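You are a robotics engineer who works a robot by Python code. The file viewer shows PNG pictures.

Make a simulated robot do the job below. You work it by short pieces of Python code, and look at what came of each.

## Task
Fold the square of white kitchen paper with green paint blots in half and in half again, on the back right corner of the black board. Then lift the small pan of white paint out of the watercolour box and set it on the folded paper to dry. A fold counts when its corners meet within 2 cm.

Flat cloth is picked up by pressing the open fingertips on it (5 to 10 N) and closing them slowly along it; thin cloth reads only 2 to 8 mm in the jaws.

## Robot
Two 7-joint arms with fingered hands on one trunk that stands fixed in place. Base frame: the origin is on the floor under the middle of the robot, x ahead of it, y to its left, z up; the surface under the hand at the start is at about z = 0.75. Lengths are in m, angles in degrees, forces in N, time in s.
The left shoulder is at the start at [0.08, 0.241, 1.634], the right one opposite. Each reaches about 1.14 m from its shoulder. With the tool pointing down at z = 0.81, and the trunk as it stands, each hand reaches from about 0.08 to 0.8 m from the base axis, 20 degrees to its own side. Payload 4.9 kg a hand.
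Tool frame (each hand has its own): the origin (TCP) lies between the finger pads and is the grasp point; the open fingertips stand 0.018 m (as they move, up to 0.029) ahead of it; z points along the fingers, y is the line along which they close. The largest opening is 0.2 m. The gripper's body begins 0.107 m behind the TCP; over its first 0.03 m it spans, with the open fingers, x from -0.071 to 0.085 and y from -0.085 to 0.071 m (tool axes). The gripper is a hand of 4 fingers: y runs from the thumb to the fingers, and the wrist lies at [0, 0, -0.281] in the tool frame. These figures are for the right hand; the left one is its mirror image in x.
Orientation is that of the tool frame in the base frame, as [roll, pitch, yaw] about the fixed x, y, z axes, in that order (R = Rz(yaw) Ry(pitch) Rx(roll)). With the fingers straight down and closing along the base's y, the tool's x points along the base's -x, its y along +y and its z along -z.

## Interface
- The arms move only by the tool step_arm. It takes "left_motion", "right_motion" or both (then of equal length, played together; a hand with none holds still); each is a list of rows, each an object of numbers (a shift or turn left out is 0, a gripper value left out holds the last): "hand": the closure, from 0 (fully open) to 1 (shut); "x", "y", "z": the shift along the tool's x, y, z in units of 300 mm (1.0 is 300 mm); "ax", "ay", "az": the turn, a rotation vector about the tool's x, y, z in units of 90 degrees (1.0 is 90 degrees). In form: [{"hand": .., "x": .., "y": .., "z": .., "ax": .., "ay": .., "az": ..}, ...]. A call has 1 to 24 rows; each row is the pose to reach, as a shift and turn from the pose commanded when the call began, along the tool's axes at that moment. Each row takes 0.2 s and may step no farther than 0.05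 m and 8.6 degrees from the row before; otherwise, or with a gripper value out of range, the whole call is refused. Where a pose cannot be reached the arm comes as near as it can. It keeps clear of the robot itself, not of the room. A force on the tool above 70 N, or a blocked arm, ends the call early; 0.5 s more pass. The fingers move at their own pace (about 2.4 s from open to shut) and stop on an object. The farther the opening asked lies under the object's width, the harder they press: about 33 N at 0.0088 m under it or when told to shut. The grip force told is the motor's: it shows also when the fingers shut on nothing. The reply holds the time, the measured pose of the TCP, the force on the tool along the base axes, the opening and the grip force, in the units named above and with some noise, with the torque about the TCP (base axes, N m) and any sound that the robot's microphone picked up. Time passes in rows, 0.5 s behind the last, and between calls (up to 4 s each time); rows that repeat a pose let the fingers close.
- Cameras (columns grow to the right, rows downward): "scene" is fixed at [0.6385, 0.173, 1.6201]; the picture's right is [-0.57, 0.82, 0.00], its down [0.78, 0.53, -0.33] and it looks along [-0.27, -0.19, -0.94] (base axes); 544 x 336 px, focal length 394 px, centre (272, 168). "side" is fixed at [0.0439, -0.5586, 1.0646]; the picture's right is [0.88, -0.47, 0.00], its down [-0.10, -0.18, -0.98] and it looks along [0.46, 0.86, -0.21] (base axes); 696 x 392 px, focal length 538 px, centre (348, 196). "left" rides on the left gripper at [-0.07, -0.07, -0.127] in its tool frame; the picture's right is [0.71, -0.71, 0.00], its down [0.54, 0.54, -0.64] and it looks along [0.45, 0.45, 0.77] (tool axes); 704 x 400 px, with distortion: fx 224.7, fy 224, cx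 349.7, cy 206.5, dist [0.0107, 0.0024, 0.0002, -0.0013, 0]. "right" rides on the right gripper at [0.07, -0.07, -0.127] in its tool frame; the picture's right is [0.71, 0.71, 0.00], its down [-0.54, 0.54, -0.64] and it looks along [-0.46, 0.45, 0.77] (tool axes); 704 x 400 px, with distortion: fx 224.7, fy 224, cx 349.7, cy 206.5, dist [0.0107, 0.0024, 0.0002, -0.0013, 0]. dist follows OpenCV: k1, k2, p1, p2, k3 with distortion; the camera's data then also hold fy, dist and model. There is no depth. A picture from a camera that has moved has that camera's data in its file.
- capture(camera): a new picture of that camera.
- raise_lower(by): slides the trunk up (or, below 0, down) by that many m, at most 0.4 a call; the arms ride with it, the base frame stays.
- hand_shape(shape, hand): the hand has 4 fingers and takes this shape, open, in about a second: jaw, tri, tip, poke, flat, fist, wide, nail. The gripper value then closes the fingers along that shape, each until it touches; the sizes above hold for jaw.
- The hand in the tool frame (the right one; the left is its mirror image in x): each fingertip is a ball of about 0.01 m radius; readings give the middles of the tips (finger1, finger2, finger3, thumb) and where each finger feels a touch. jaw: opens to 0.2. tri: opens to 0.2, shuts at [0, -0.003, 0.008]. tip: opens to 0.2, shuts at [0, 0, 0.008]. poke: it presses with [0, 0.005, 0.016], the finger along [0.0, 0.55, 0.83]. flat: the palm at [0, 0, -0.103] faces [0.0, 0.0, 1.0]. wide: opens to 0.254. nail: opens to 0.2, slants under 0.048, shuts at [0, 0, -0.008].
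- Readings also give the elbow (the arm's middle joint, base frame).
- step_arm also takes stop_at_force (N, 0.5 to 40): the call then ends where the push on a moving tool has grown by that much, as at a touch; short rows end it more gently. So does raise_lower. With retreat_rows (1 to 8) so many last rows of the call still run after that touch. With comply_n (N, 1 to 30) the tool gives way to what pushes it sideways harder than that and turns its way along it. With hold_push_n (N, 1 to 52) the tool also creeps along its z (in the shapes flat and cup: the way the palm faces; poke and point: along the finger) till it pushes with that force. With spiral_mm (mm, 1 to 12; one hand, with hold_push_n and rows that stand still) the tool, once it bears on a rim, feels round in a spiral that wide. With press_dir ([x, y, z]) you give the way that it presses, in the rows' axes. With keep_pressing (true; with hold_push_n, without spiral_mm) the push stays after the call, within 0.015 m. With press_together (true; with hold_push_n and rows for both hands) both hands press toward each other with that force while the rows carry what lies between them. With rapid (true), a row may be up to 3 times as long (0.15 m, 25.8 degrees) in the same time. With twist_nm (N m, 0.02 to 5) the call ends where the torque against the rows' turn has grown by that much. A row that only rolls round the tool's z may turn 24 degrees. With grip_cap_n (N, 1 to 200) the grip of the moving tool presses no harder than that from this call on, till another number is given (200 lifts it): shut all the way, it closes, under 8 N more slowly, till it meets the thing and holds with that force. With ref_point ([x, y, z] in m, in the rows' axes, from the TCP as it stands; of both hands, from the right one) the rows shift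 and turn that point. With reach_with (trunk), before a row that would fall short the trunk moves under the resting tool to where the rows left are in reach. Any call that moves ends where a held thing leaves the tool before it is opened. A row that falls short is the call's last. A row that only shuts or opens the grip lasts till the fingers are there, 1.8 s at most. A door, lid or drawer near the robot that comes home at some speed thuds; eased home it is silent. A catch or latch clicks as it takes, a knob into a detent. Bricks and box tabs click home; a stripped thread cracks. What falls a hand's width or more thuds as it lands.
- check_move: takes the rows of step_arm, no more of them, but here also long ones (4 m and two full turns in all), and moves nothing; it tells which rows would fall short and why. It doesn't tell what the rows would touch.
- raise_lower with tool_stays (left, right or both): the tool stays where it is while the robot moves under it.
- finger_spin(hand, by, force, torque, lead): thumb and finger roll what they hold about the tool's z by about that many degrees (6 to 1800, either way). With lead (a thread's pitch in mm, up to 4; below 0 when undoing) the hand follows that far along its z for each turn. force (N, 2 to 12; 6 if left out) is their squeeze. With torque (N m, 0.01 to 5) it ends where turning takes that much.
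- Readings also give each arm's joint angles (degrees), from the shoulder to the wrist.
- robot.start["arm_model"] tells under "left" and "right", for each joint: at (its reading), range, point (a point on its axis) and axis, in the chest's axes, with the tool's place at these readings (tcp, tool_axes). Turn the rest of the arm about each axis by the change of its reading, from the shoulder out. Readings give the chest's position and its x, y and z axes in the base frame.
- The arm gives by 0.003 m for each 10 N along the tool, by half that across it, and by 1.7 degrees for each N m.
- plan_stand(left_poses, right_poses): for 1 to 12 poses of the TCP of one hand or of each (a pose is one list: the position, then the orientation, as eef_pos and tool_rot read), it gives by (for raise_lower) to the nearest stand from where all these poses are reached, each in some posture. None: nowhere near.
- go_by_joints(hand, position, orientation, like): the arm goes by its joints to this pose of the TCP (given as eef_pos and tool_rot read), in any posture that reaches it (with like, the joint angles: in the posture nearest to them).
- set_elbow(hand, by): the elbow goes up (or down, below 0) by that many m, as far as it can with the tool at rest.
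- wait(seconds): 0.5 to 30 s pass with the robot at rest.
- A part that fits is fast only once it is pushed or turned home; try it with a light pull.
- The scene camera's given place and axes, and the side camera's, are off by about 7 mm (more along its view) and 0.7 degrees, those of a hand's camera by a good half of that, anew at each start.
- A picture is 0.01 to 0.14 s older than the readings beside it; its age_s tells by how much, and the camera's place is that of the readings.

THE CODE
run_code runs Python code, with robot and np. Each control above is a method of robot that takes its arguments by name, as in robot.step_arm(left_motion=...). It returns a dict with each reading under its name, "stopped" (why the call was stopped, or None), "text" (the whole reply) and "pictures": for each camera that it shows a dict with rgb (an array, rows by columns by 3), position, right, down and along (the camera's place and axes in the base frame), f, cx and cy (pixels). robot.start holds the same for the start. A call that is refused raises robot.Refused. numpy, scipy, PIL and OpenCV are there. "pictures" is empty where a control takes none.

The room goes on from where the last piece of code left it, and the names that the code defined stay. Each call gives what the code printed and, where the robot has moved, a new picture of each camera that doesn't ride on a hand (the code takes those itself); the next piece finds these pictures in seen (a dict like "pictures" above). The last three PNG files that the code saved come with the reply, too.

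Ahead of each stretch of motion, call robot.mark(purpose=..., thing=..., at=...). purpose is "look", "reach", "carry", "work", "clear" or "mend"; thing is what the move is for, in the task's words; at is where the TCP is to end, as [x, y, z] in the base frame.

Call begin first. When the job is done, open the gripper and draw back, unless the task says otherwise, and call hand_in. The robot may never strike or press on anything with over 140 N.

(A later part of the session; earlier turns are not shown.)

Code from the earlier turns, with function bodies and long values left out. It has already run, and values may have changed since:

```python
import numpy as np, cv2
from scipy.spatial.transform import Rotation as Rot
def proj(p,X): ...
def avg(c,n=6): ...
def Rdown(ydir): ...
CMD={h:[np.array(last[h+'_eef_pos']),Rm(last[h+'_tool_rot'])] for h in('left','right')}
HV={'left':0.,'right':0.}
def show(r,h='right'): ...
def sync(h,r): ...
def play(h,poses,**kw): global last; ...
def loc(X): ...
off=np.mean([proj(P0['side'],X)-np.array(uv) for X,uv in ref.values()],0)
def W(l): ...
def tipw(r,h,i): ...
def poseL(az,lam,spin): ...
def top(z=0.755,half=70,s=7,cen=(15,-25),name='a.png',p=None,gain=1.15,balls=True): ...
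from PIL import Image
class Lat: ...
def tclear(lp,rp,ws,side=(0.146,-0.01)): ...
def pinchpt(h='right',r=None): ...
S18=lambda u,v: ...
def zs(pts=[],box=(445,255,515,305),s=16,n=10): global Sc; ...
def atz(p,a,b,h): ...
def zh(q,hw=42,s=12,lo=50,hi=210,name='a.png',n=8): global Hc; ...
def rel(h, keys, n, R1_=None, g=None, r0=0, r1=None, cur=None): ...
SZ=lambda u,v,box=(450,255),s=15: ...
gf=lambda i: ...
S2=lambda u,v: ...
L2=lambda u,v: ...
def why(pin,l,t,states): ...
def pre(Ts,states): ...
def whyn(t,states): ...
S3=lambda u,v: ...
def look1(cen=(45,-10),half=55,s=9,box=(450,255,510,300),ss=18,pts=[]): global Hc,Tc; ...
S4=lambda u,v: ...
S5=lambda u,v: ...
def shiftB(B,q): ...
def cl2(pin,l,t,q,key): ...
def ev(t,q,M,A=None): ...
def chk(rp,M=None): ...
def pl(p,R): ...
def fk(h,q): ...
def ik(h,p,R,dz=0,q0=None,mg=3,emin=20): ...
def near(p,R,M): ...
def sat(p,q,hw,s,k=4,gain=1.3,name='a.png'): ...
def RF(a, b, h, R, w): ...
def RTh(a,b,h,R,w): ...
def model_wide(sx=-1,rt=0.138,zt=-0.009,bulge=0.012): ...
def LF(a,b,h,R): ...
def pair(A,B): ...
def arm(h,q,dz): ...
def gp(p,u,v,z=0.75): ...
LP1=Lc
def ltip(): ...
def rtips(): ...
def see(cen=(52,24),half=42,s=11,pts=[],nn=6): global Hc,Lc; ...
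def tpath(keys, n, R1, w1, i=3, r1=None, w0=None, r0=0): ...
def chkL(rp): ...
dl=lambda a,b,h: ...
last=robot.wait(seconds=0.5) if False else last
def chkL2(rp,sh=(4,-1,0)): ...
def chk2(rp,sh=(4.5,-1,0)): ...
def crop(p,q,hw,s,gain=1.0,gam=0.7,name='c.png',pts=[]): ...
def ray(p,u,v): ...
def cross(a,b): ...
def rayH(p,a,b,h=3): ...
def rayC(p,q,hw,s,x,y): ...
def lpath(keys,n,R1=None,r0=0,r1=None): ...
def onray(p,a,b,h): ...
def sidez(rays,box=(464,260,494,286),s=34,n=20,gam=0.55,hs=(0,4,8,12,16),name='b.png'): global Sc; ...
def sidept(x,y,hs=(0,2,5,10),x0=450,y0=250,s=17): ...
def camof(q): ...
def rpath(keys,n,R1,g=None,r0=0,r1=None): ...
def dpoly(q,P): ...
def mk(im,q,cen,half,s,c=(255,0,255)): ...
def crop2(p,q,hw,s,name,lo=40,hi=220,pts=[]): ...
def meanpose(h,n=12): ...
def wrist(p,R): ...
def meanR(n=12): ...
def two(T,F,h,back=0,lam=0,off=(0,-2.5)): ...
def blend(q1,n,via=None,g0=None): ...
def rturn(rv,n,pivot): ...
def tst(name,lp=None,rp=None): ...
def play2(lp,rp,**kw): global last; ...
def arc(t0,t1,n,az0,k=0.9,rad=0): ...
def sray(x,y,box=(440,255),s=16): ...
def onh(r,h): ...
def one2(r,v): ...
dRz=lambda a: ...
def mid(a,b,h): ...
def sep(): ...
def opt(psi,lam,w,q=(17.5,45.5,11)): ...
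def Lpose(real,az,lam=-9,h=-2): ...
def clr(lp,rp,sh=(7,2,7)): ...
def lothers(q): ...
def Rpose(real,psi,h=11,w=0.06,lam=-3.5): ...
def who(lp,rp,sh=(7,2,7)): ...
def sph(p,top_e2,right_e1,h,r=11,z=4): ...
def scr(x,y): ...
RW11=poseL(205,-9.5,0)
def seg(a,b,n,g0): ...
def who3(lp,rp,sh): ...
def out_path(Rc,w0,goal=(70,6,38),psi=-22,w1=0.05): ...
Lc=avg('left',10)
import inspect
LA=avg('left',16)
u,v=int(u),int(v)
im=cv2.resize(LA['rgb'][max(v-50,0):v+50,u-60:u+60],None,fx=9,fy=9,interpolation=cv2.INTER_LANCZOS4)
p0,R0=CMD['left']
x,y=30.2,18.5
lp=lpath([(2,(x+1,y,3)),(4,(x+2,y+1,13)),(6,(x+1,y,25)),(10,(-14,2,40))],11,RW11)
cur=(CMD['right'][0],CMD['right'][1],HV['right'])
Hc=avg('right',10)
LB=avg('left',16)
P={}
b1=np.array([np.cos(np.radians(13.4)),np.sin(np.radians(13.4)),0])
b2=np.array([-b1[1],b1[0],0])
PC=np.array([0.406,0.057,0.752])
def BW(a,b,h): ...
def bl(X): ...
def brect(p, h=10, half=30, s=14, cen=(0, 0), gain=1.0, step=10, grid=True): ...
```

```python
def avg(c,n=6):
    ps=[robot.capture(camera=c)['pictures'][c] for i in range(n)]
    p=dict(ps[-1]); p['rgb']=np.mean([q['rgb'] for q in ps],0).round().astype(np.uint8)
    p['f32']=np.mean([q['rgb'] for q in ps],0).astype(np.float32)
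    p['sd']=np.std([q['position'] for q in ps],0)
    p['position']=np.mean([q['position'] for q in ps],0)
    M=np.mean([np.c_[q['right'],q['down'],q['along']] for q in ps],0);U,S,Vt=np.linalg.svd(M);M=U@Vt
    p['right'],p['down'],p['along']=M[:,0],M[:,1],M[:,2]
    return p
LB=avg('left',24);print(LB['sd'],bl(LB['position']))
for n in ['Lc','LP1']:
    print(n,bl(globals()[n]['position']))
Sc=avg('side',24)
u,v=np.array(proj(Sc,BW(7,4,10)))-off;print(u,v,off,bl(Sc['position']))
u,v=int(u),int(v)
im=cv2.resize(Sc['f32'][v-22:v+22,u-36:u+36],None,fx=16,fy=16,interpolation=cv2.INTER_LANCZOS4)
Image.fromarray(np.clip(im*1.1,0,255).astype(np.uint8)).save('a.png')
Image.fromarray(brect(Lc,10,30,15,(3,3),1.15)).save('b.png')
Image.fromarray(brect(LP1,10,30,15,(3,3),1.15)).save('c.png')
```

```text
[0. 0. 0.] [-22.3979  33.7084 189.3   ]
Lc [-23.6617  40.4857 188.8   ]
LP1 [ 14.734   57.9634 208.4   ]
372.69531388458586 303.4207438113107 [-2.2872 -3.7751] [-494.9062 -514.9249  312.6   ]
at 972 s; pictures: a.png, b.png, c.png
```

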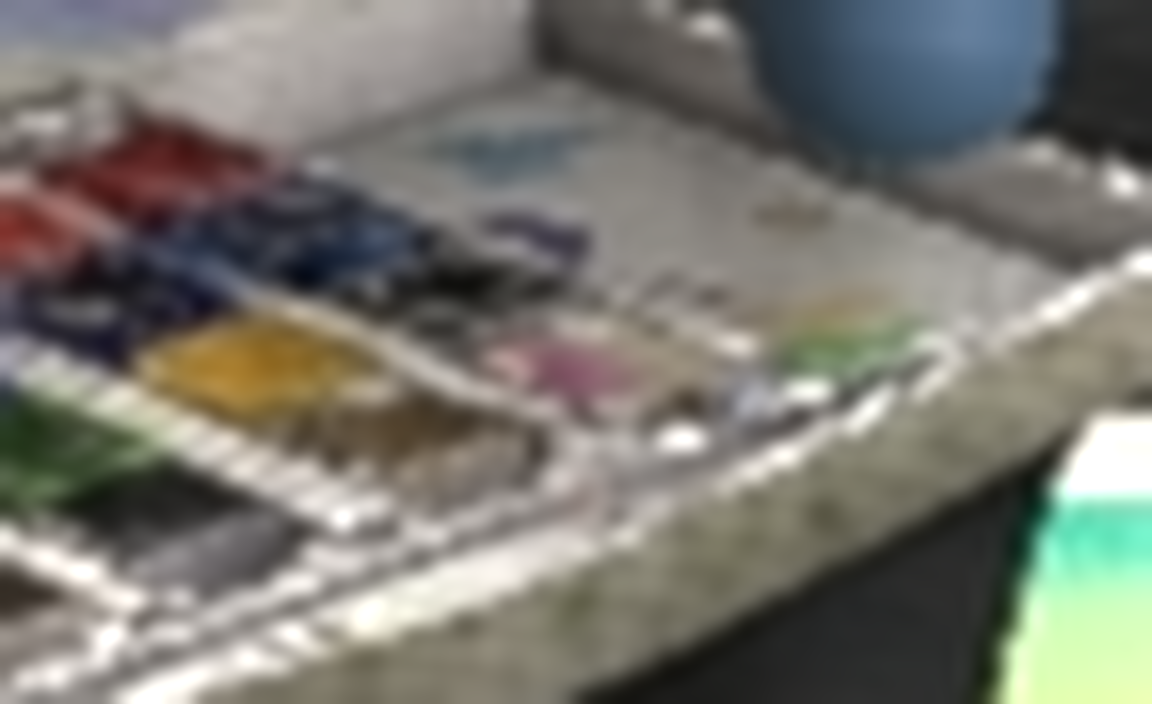

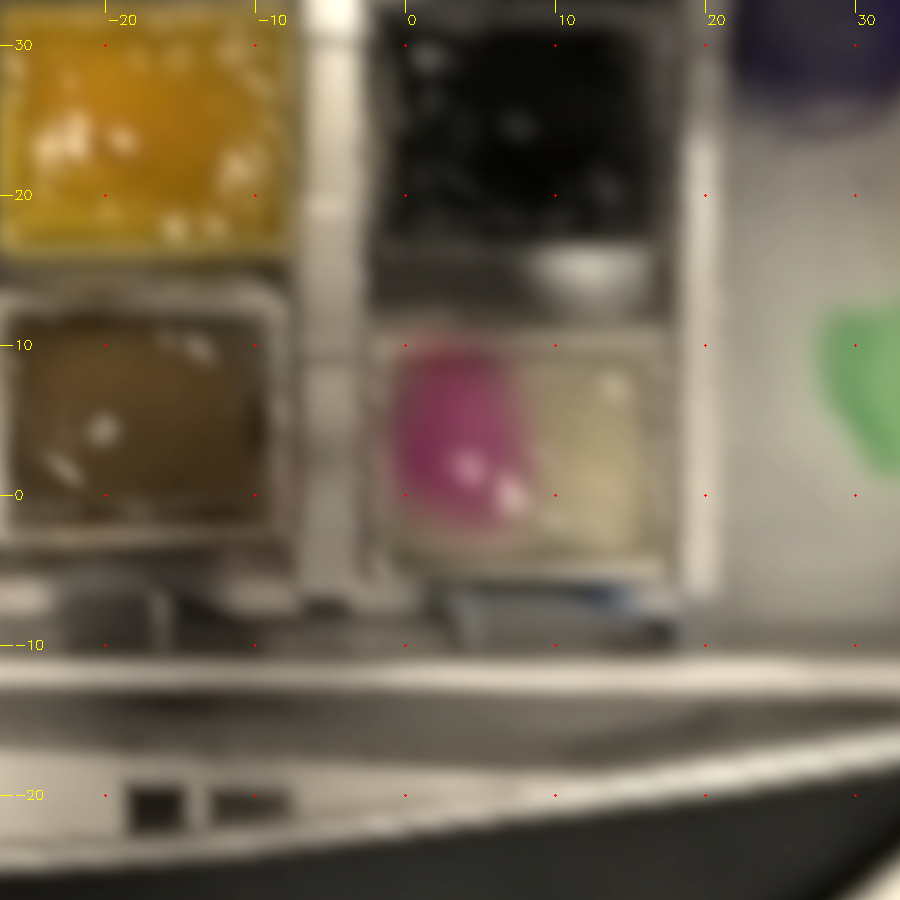

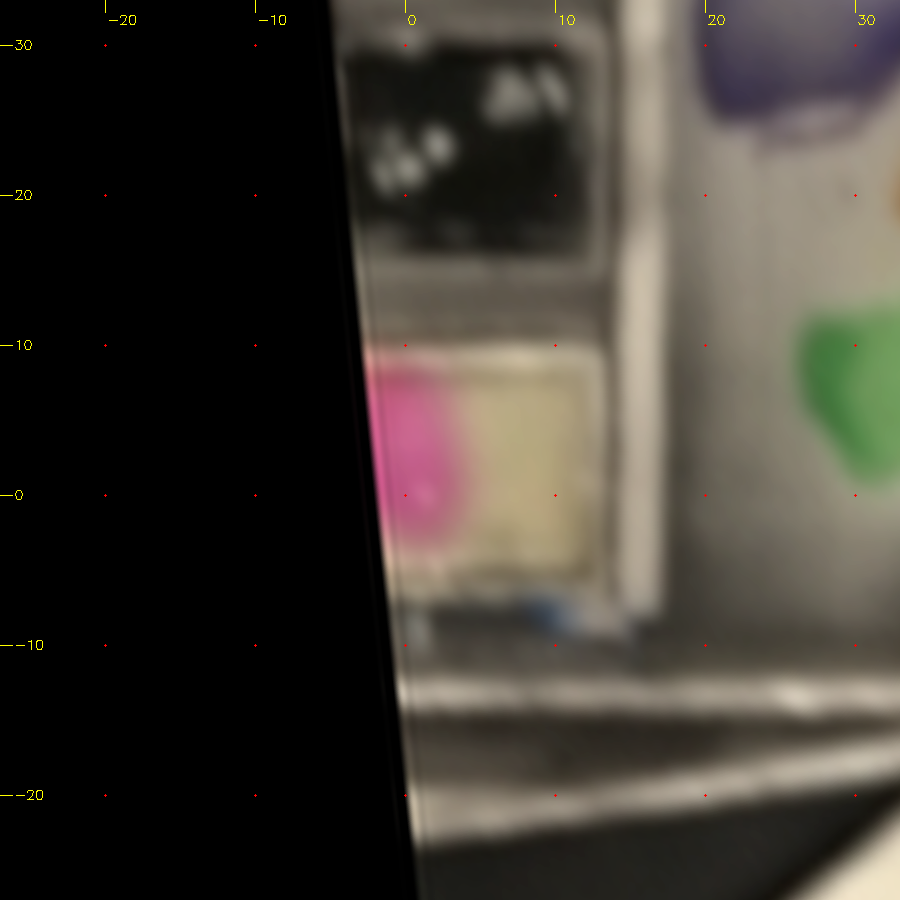

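```python
print({k:robot.start[k] for k in robot.start if ('eef' in k or 'rot' in k or 'elbow' in k)})
print({k:last[k] for k in last if k not in ('text','pictures')})
Image.fromarray(cv2.resize(robot.start['pictures']['scene']['rgb'],None,fx=2.5,fy=2.5,interpolation=cv2.INTER_LANCZOS4)).save('a.png')
```

```text
{'left_eef_pos': [0.4861, 0.3301, 1.0328], 'left_tool_rot': [179.9, -0.1, -180.0], 'left_elbow': [0.0999, 0.2446, 1.1846], 'right_eef_pos': [0.4897, -0.0879, 0.9327], 'right_tool_rot': [180.0, -0.1, 180.0], 'right_elbow': [0.0946, -0.2361, 1.1845]}
{'stopped': None, 't': 971.8, 'left_eef_pos': [0.4379, 0.1402, 0.8047], 'left_tool_rot': [-170.0, 0.0, 75.7], 'left_ft_force': [-0.7, 0.9, 0.1], 'left_torque': [0.01, 0.0, 0.01], 'left_grip_width': 0.253, 'left_finger_force': 0.2, 'left_shape': 'wide', 'left_fingertips': [[-0.1378, -0.0006, -0.0088], [-0.0001, 0.1368, -0.008], [0.1371, -0.0004, -0.0091], [-0.0004, -0.1368, -0.0121]], 'left_joint angles': [-7.9, -4.8, -7.3, 105.8, -0.6, -110.8, 0.8], 'left_elbow': [0.0845, 0.234, 1.0431], 'right_eef_pos': [0.6775, 0.0284, 0.7987], 'right_tool_rot': [175.9, -0.1, 38.3], 'right_ft_force': [-0.3, 0.3, -0.3], 'right_torque': [-0.02, -0.02, -0.05], 'right_grip_width': 0.0599, 'right_finger_force': 0.1, 'right_shape': 'tip', 'right_fingertips': [[0.1432, 0.001, -0.0111], [-0.0003, 0.0388, 0.0077], [-0.1457, 0.0006, -0.0126], [0.0005, -0.0405, 0.0081]], 'right_joint angles': [-20.3, 26.1, -9.4, 65.8, 0.0, -90.6, 80.5], 'right_elbow': [0.2951, -0.1522, 1.1105], "left joints allow a turn about the tool's z of": [170.0, -170.0], 'trunk travel left (down, up)': [-0.512, 0.328], 'chest position': [0.0036, 0.002, 1.4949], 'chest axes': [[1.0, -0.0001, -0.0034], [0.0, 1.0, -0.0006], [0.0034, 0.0006, 1.0]], 'stops so far': 1}
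at 972 s; pictures: a.png
```

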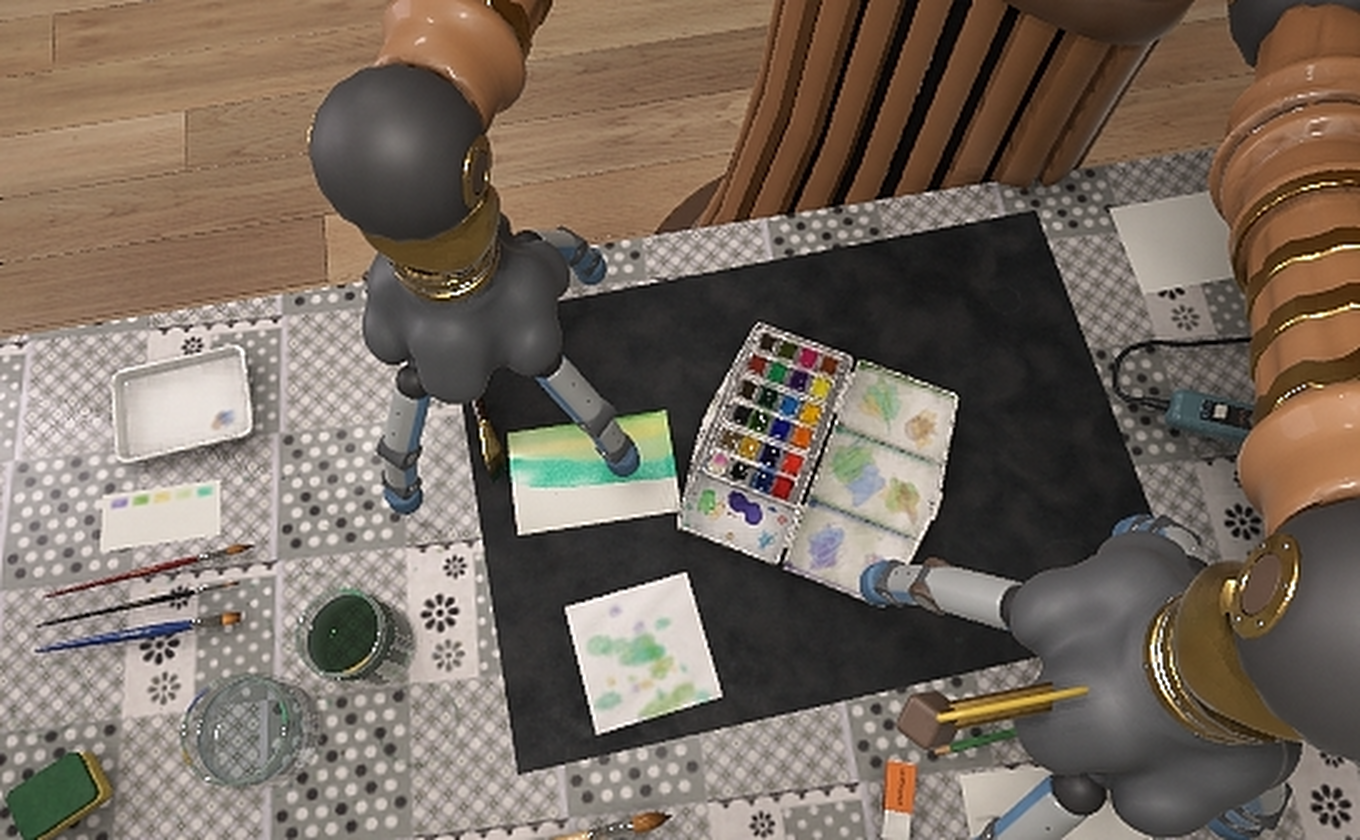

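```python
def sm(t): t=np.clip(t,0,1);return 0.35*t+0.65*(3*t*t-2*t**3)
pl0,Rl0=CMD['left'];pr0,Rr0=CMD['right']
pl1=np.array([0.41,0.44,0.94]);Rl1=poseL(205,0,0)
RP=Rdown(-b2[:2]);pr1=BW(115,6,85)
print(np.round(RP,3),loc(pr1))
n=14;lp=[];rp=[]
rvl=Rot.from_matrix(Rl1@Rl0.T).as_rotvec();rvr=Rot.from_matrix(RP@Rr0.T).as_rotvec()
for j in range(1,n+1):
    t=sm(j/12);tz=sm(j/9)
    p=pl0+(pl1-pl0)*np.array([t,t,tz]);lp.append((p,Rot.from_rotvec(rvl*t).as_matrix()@Rl0,None))
    t=sm((j-3)/11);tz=sm((j-1)/8);tr=sm((j-5)/9)
    p=pr0+(pr1-pr0)*np.array([t,t,tz]);rp.append((p,Rot.from_rotvec(rvr*tr).as_matrix()@Rr0,HV['right']))
print([clr(a,b) for a,b in zip(lp,rp)])
print([round(np.linalg.norm((a[0]-a[1][:,2]*0.281)-(b[0]-b[1][:,2]*0.281))*1000) for a,b in zip(lp,rp)])
tst('park',lp,rp)
```

```text
[[ 0.973  0.232  0.   ]
 [ 0.232 -0.973  0.   ]
 [ 0.     0.    -1.   ]] [-44.6234 -44.976   85.    ]
[(53, 23), (62, 23), (81, 23), (98, 25), (105, 30), (112, 40), (125, 54), (142, 69), (159, 87), (176, 106), (189, 125), (189, 142), (180, 155), (174, 164)]
[216, 231, 251, 270, 289, 309, 329, 348, 365, 378, 387, 391, 385, 381]
park | ['every row is in reach']
at 972 s; pictures: scene, side
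```

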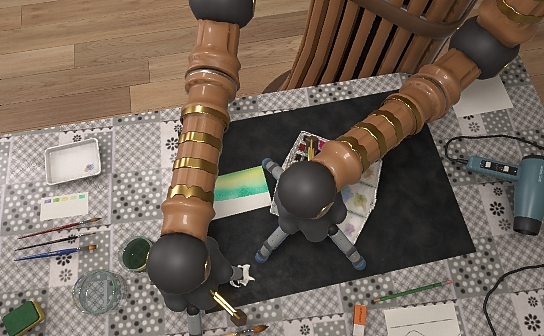

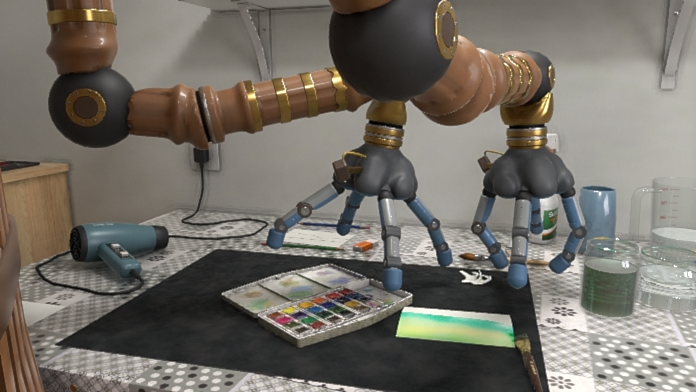

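```python
robot.mark(purpose='reach',thing='small pan of white paint',at=[float(x) for x in BW(7,4,16)])
play2(lp,rp)
R0p=avg('right',16)
r=robot.hand_shape(shape='nail',hand='right');last=r;HV['right']=0.0;show(r)
print(r['right_fingertips'])
R1p=avg('right',16);print(bl(R1p['position']))
Image.fromarray(R1p['rgb']).resize((1408,800),Image.LANCZOS).save('a.png')
Image.fromarray(brect(R0p,12,30,15,(3,3),1.15)).save('b.png')
```

```text
t 979.4 stopped None | pos [0.4116, 0.44, 0.9423] rot [-179.2, -0.1, 75.6] F [-0.4, 0.2, -0.6] w 0.253 gf 0.0
t 979.4 stopped None | pos [0.5157, 0.0898, 0.8302] rot [178.9, -0.6, 13.0] F [-0.3, -0.2, -0.3] w 0.0599 gf 0.0
t 980.3 stopped None | pos [0.5157, 0.0899, 0.8302] rot [178.9, -0.5, 13.0] F [-0.3, 0.3, -0.1] w 0.1879 gf 0.1
[[0.1432, 0.001, -0.0111], [0.0006, 0.1066, 0.0093], [-0.1457, 0.0006, -0.0126], [-0.0001, -0.107, 0.0089]]
[182.4253  78.3565 202.4   ]
at 980 s; pictures: scene, side, a.png, b.png
```

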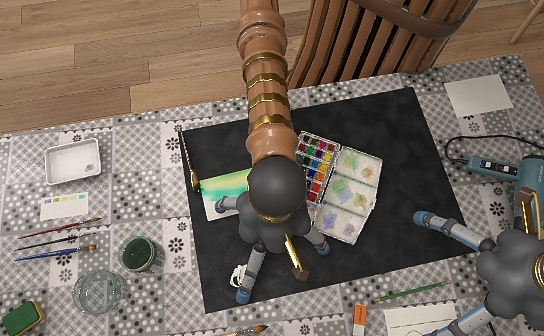

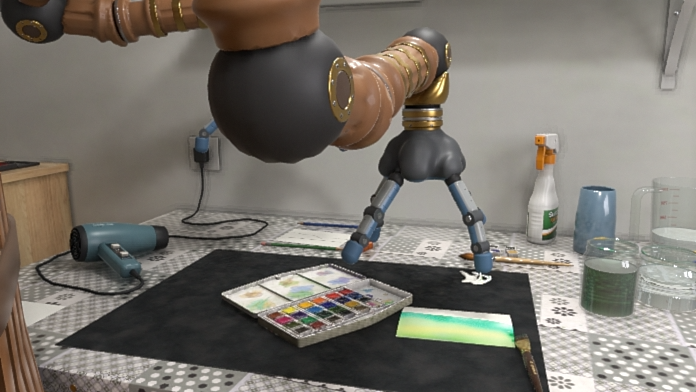

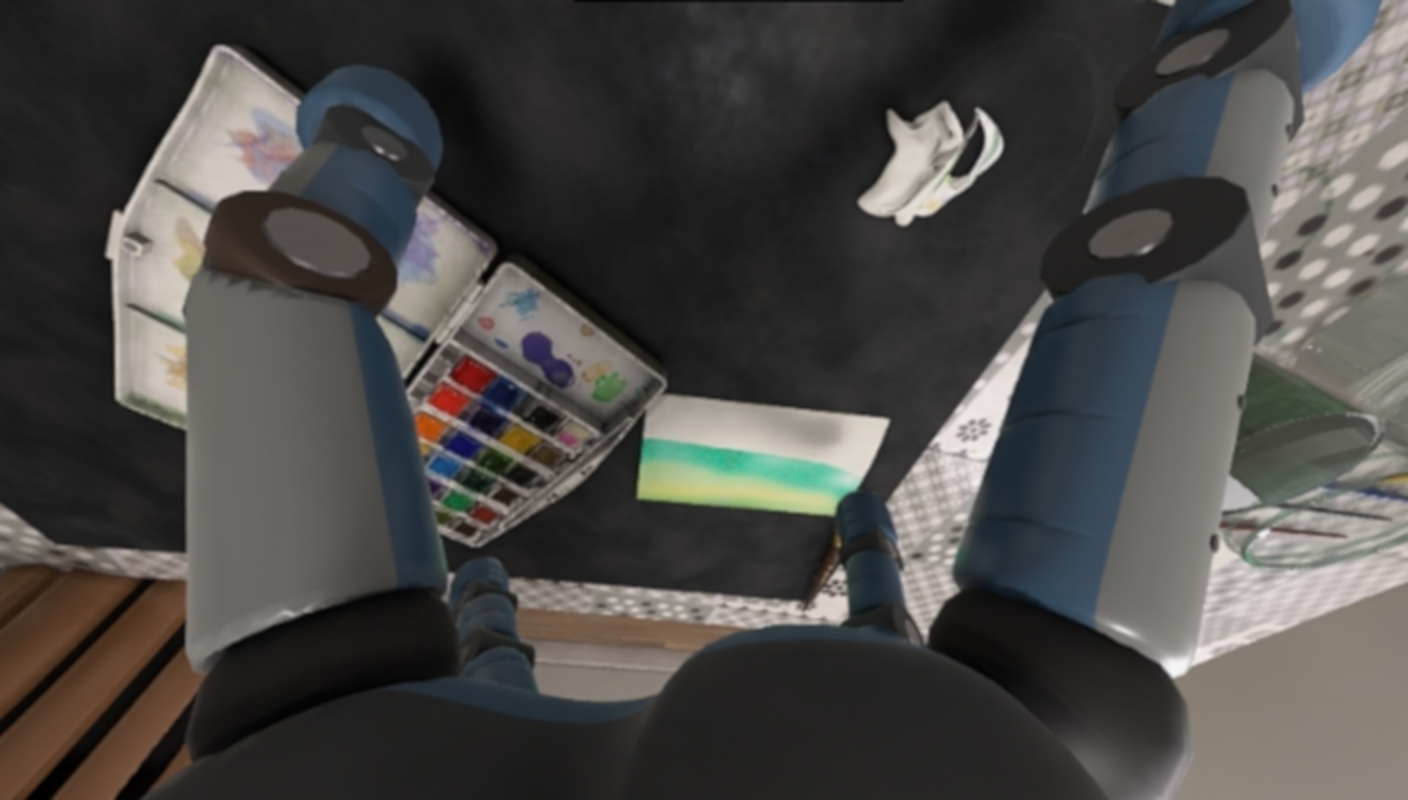

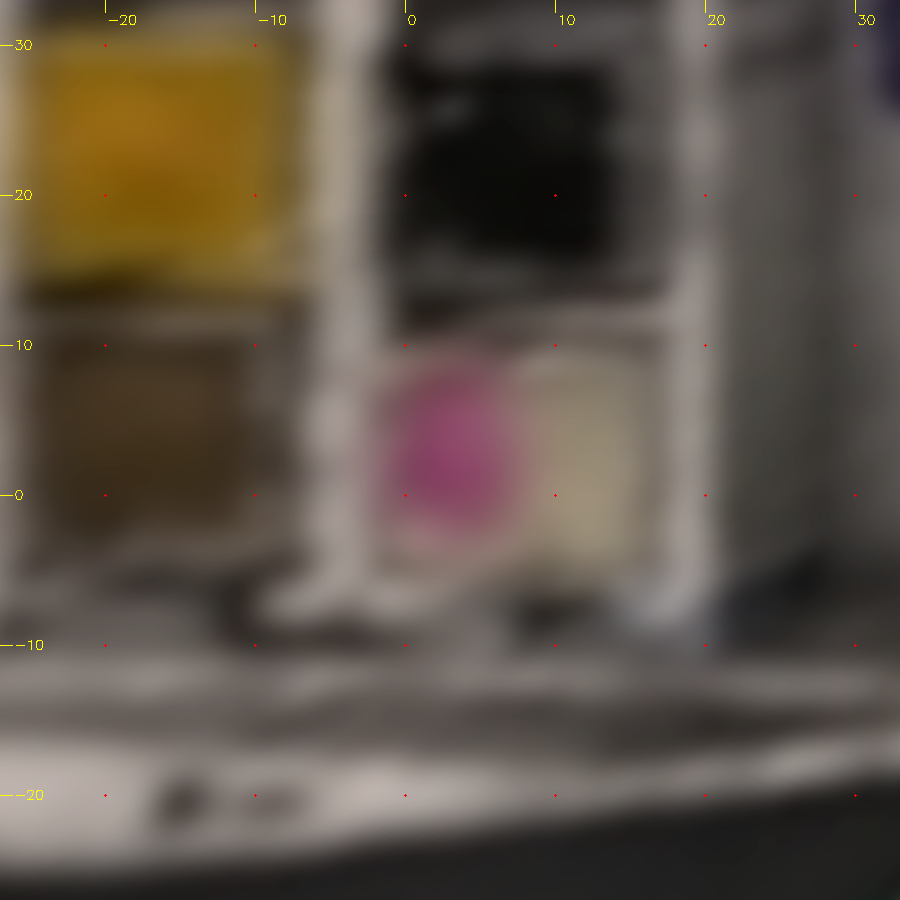

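```python
sync('right',last);sync('left',last)
q=(BW(25,3,36),RP,1-0.028/0.2)
rp=seg((CMD['right'][0],CMD['right'][1]),q,12,0.0)
tst('in',rp=rp)
robot.mark(purpose='reach',thing='small pan of white paint',at=[float(x) for x in BW(7,3,16)])
play('right',rp)
print(last['right_fingertips'],bl(last['right_eef_pos']))
R2p=avg('right',16);print(bl(R2p['position']))
Image.fromarray(R2p['rgb']).resize((1408,800),Image.LANCZOS).save('a.png')
Image.fromarray(brect(R2p,12,30,15,(3,3),1.15)).save('b.png')
Sc=avg('side',24)
u,v=np.array(proj(Sc,BW(15,4,25)))-off;u,v=int(u),int(v)
im=cv2.resize(Sc['f32'][v-28:v+28,u-36:u+36],None,fx=15,fy=15,interpolation=cv2.INTER_LANCZOS4)
Image.fromarray(np.clip(im*1.1,0,255).astype(np.uint8)).save('c.png')
```

```text
in | ['every row is in reach']
t 983.4 stopped None | pos [0.4295, 0.068, 0.7862] rot [179.8, -0.1, 13.1] F [-0.3, 0.3, 1.0] w 0.0434 gf 0.0
[[0.1432, 0.0007, -0.0099], [0.0004, 0.0237, -0.0085], [-0.1448, 0.0001, -0.0117], [0.0003, -0.0319, -0.0072]] [25.4095  5.2545 34.2   ]
[ 93.4084  74.0693 161.7   ]
at 984 s; pictures: scene, side, a.png, b.png, c.png
```

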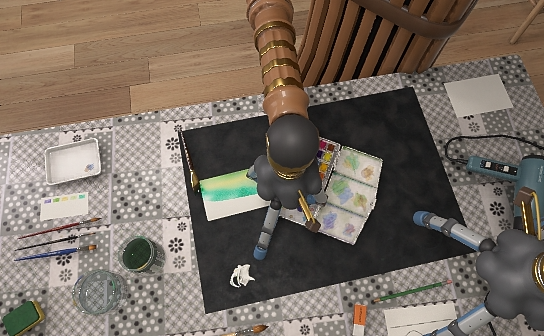

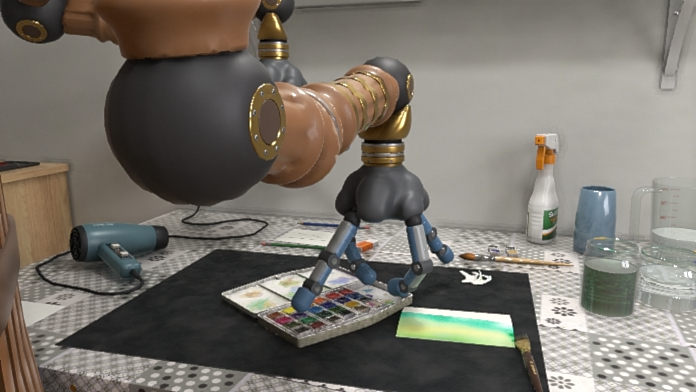

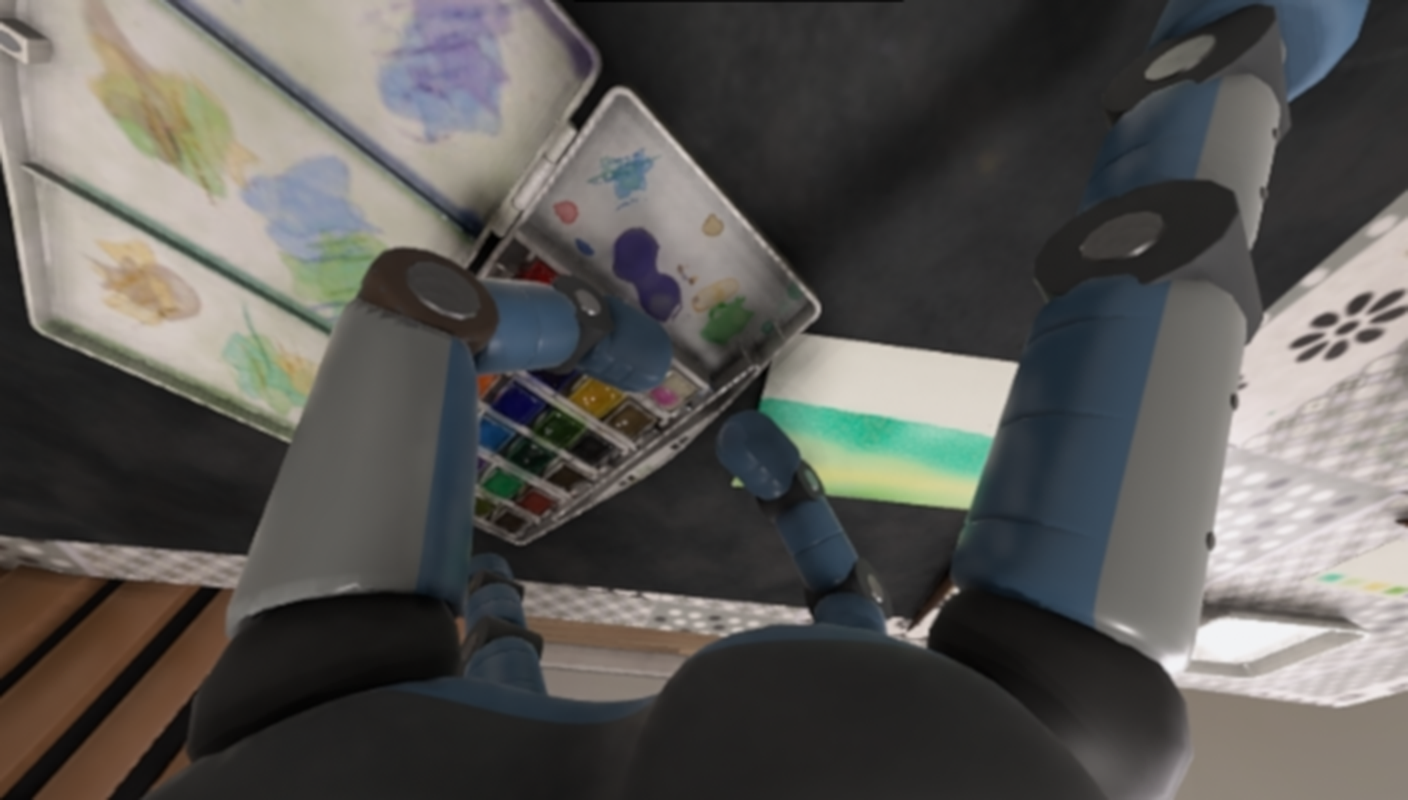

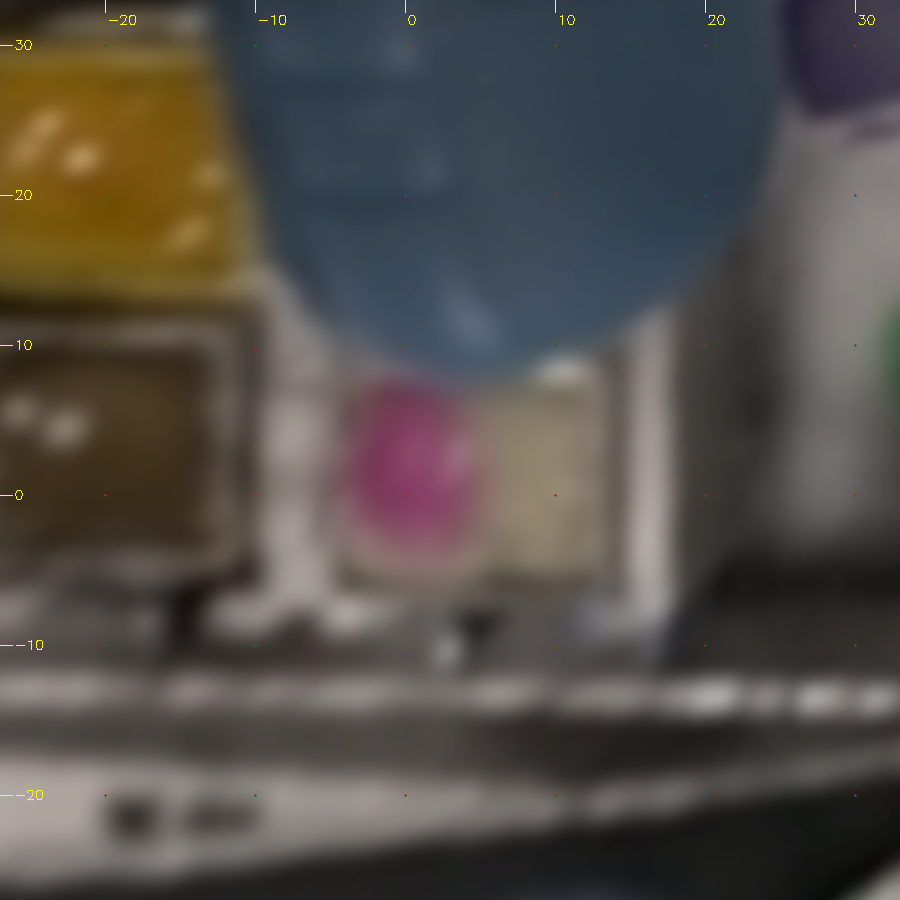

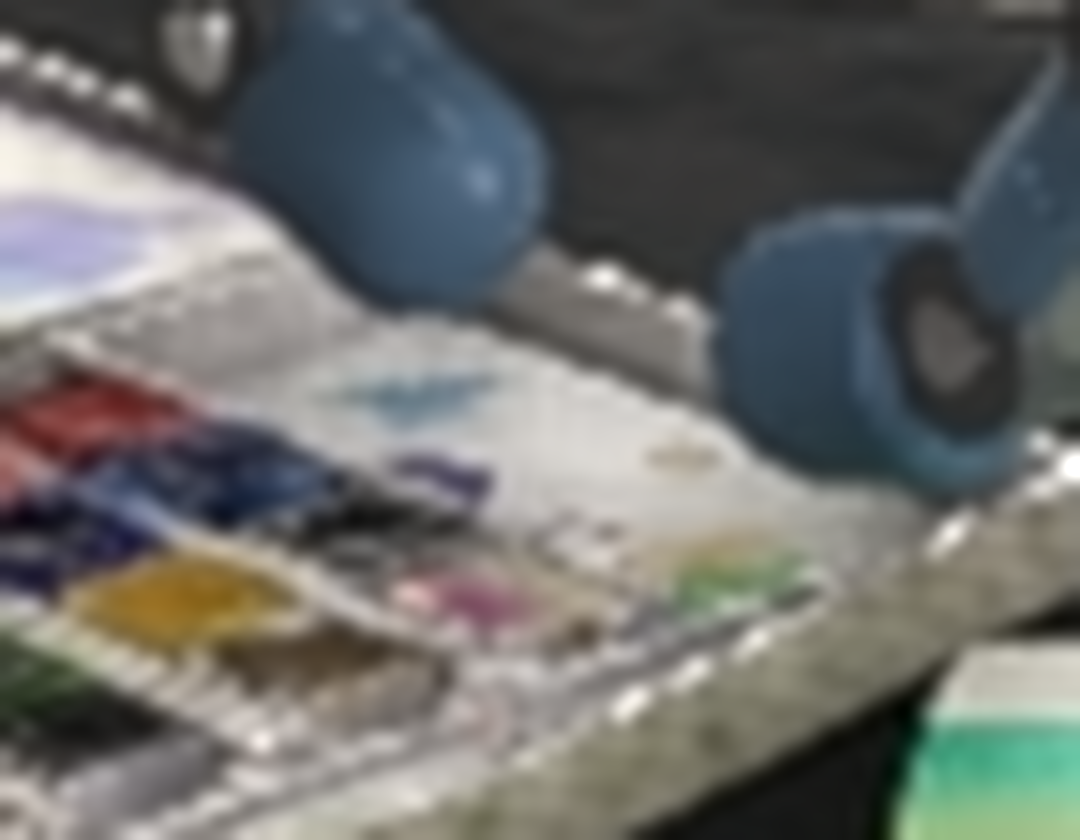

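```python
r=robot.capture(camera='right');print([k for k in r]);print(r['text'][:1500])
R2p=avg('right',16);print(bl(R2p['position']))
im=cv2.resize(R2p['f32'][130:290,270:440],None,fx=6,fy=6,interpolation=cv2.INTER_LANCZOS4)
Image.fromarray((np.clip(im/255*1.2,0,1)**0.75*255).astype(np.uint8)).save('a.png')
Sc=avg('side',24)
u,v=np.array(proj(Sc,BW(15,4,25)))-off;u,v=int(u),int(v)
im=cv2.resize(Sc['f32'][v-28:v+28,u-36:u+36],None,fx=15,fy=15,interpolation=cv2.INTER_LANCZOS4)
Image.fromarray(np.clip(im*1.1,0,255).astype(np.uint8)).save('c.png')
Lq=avg('left',8)
Image.fromarray(Lq['rgb']).resize((1408,800),Image.LANCZOS).save('b.png')
```

```text
['stopped', 'text', 'taken', 'pictures']
taken
[ 93.4084  74.0693 161.7   ]
at 984 s; pictures: a.png, c.png, b.png
```

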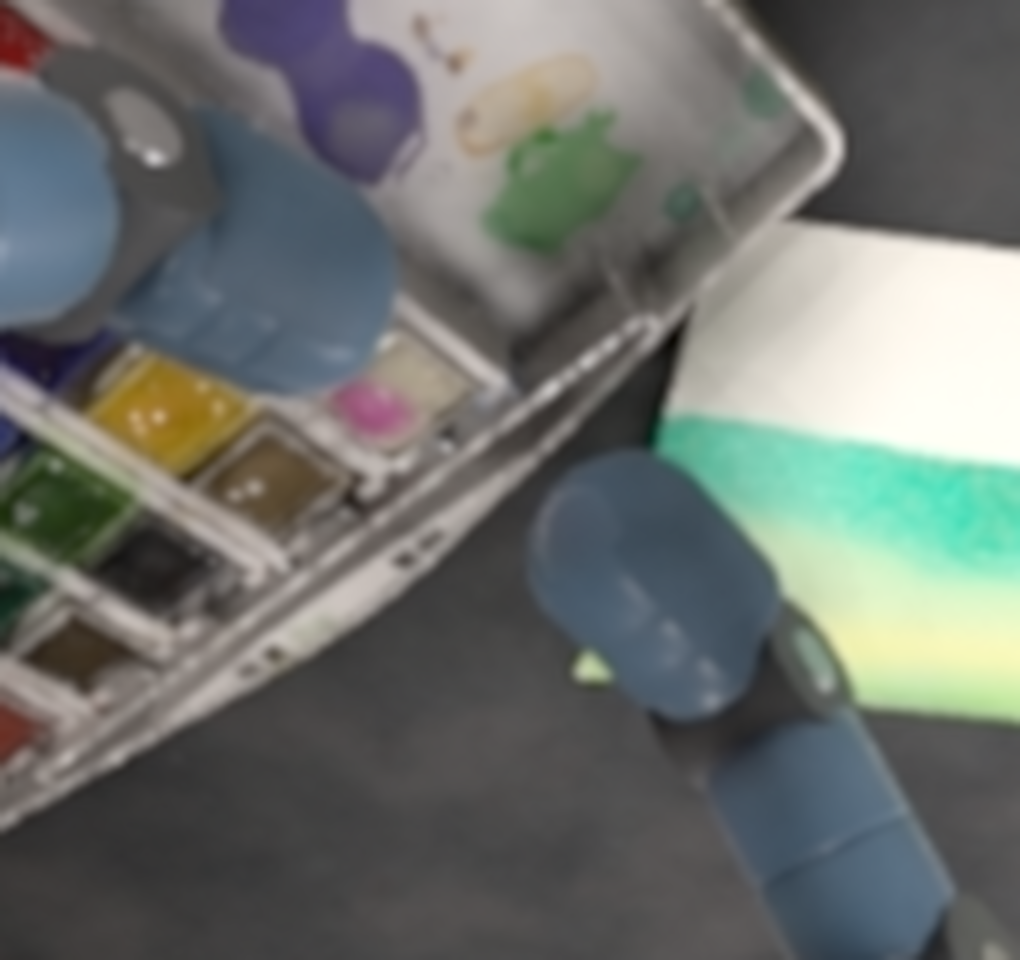

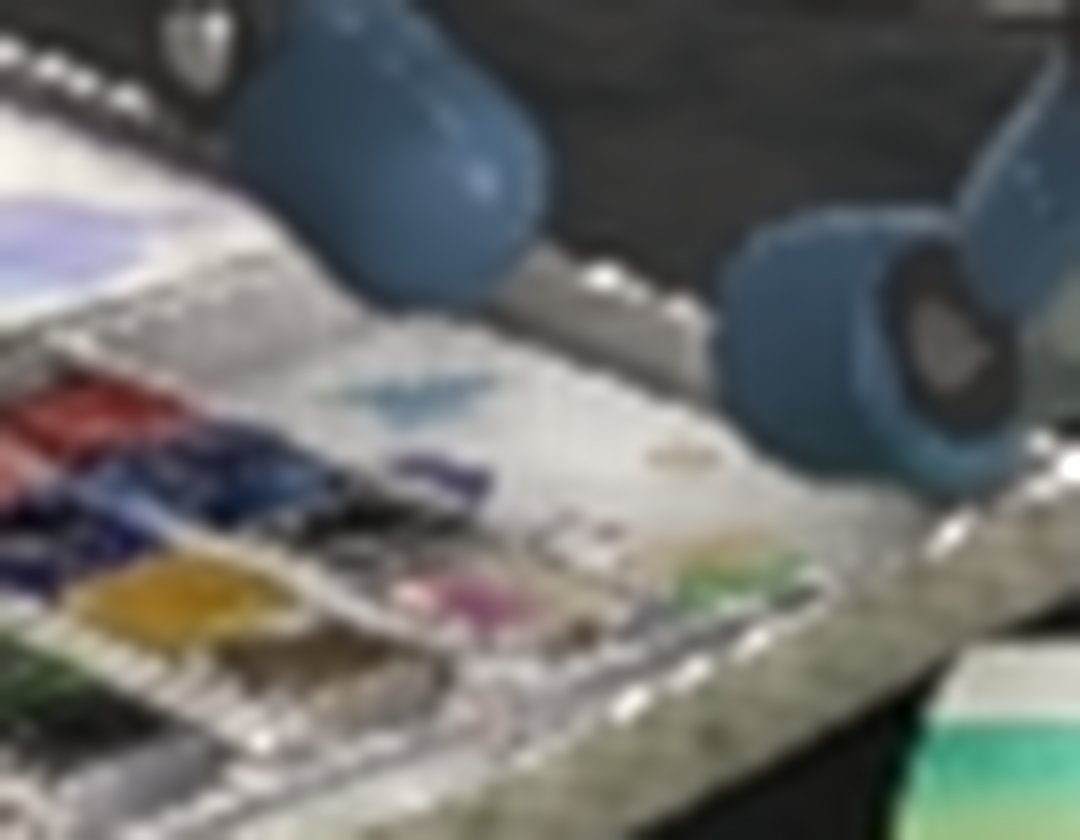

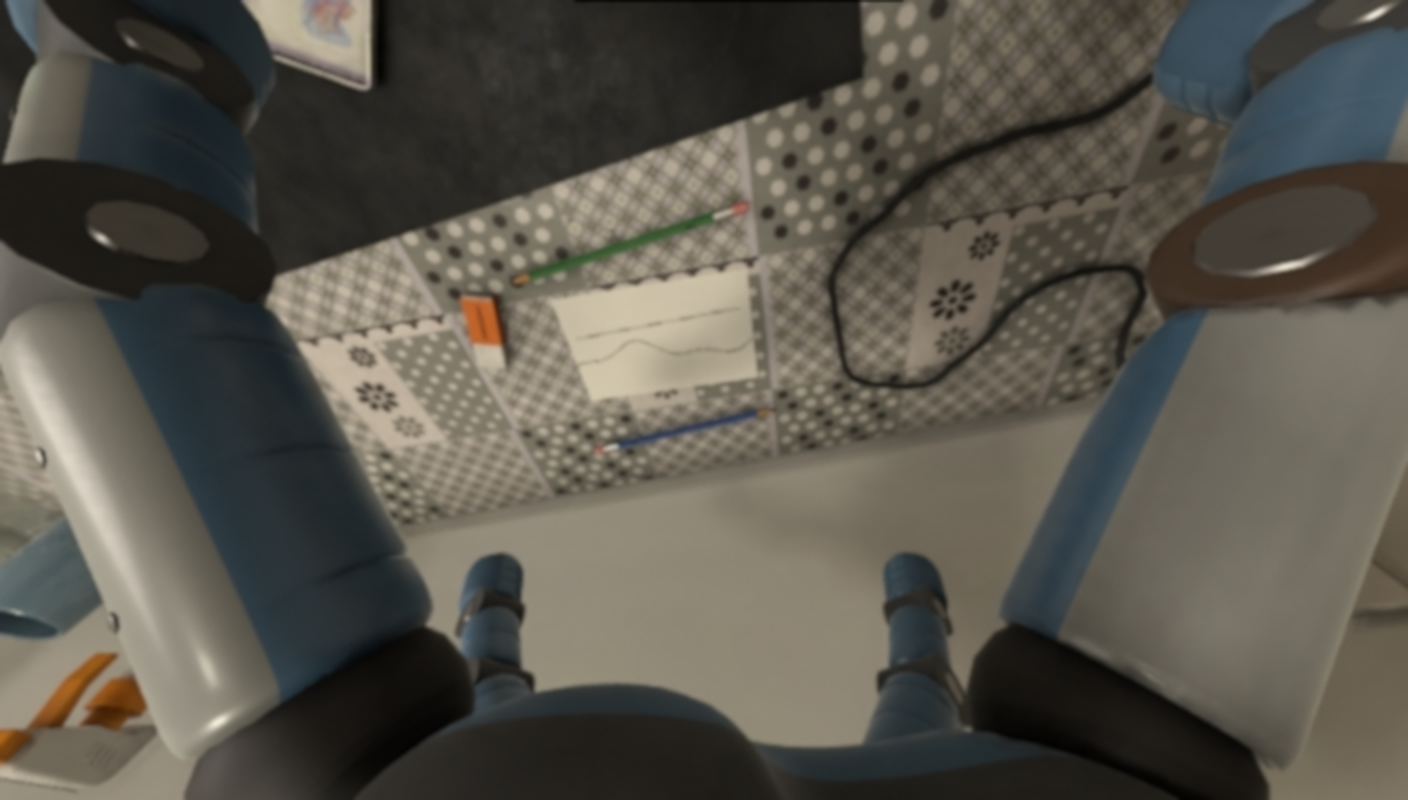

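```python
ims=[brect(p,0.3,40,6,(30,-35),1.2) for p in (LA,LB,R0p,R2p)]
Image.fromarray(np.vstack([np.hstack(ims[:2]),np.hstack(ims[2:])])).save('a.png')
ims=[brect(p,13,20,12,(7,2),1.3,step=5) for p in (LA,LB,R0p,R2p)]
Image.fromarray(np.vstack([np.hstack(ims[:2]),np.hstack(ims[2:])])).save('b.png')
```

```text
at 984 s; pictures: a.png, b.png
```

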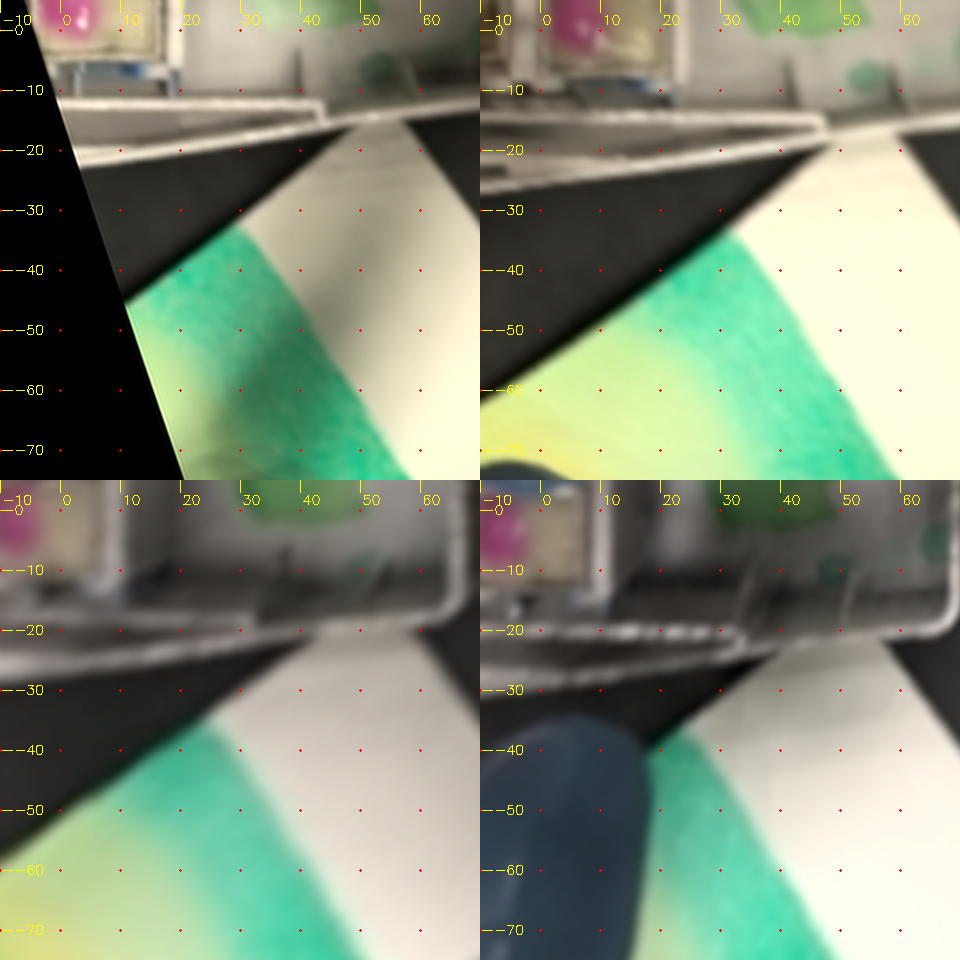

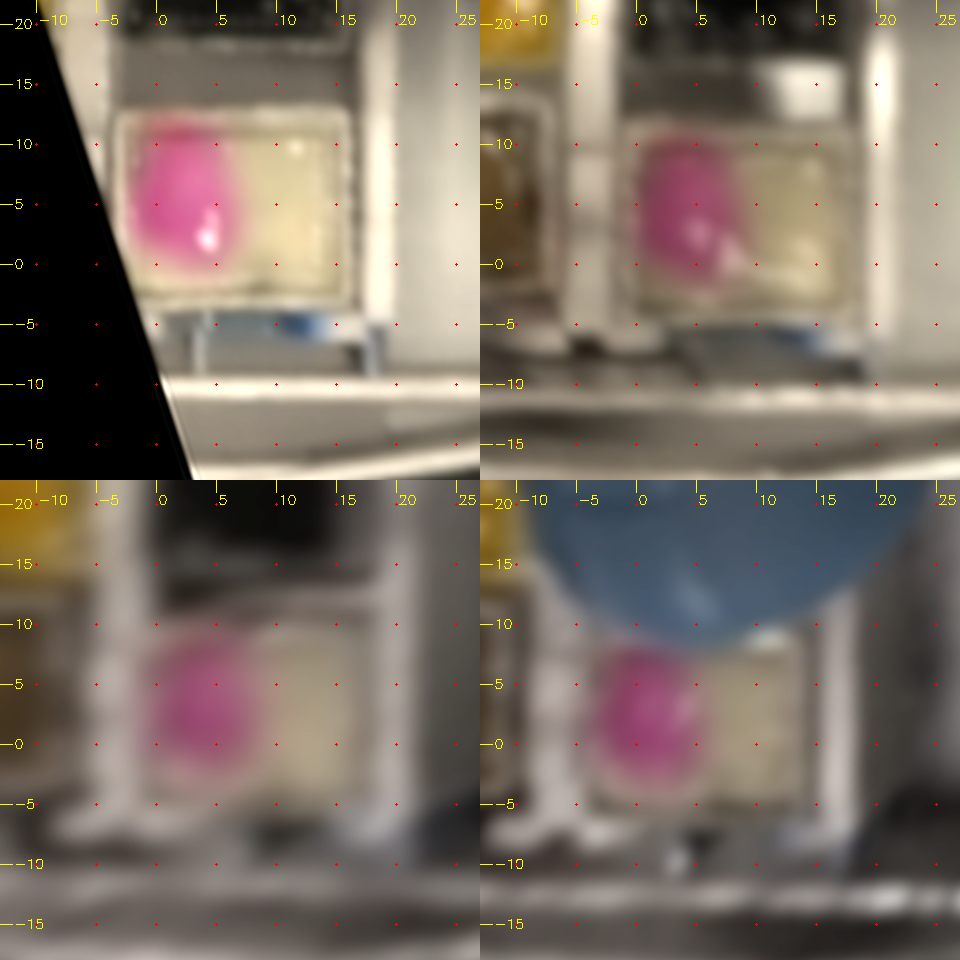

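```python
sync('right',last)
q=(BW(5,1,23),RP,1-0.022/0.2)
rp=seg((CMD['right'][0],CMD['right'][1]),q,5,HV['right']);rp+=[rp[-1]]
play('right',rp)
def btips(r=None):
    r=r or last
    return np.round(bl(tipw(r,'right',3)),1),np.round(bl(tipw(r,'right',1)),1)
print(last['right_fingertips'],bl(last['right_eef_pos']),btips())
R3p=avg('right',16);print(bl(R3p['position']))
def rview(p,name='a.png',box=(285,150,420,270),s=8,circ=True,r=None,rad=0.010):
    im=cv2.resize(p['f32'][box[1]:box[3],box[0]:box[2]],None,fx=s,fy=s,interpolation=cv2.INTER_LANCZOS4)
    im=im+0.6*(im-cv2.GaussianBlur(im,(0,0),1.2*s))
    im=(np.clip(im/255*1.2,0,1)**0.75*255).astype(np.uint8).copy()
    r=r or last
    if circ:
        for i in (1,3):
            X=tipw(r,'right',i);u,v=proj(p,X);d=(X-p['position'])@p['along']
            c=(int((u-box[0])*s),int((v-box[1])*s));cv2.drawMarker(im,c,(255,255,0),cv2.MARKER_CROSS,10,1);cv2.circle(im,c,int(rad/d*p['f']*s),(255,255,0),1)
    Image.fromarray(im).save(name)
def sview(name='c.png',c=(7,2,18),hw=(30,22),s=18,circ=True):
    global Sc
    Sc=avg('side',20)
    u,v=np.array(proj(Sc,BW(*c)))-off;u,v=int(u),int(v)
    im=cv2.resize(Sc['f32'][v-hw[1]:v+hw[1],u-hw[0]:u+hw[0]],None,fx=s,fy=s,interpolation=cv2.INTER_LANCZOS4)
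    im=np.clip(im*1.1,0,255).astype(np.uint8).copy()
    if circ:
        for i in (1,3):
            X=tipw(last,'right',i);a,b=np.array(proj(Sc,X))-off;d=(X-Sc['position'])@Sc['along']
            cc=(int((a-u+hw[0]+0.5)*s),int((b-v+hw[1]+0.5)*s));cv2.drawMarker(im,cc,(255,255,0),cv2.MARKER_CROSS,10,1);cv2.circle(im,cc,int(0.010/d*Sc['f']*s),(255,255,0),1)
    Image.fromarray(im).save(name)
rview(R3p);sview()
Image.fromarray(brect(R3p,11,30,15,(3,3),1.3,step=5)).save('b.png')
```

```text
t 985.3 stopped None | pos [0.4097, 0.0579, 0.7741] rot [-179.8, 0.1, 13.5] F [0.5, 0.4, -0.2] w 0.022 gf 0.1
[[0.146, 0.0004, -0.0131], [0.0006, 0.0202, -0.0082], [-0.1463, -0.0001, -0.0134], [-0.0006, -0.0212, -0.0076]] [ 3.8078  0.018  22.1   ] (array([ 3.2, 21.2, 29.8]), array([  4.5, -20.2,  30.2]))
[ 73.6922  69.4117 148.9   ]
at 985 s; pictures: scene, side, a.png, c.png, b.png
```

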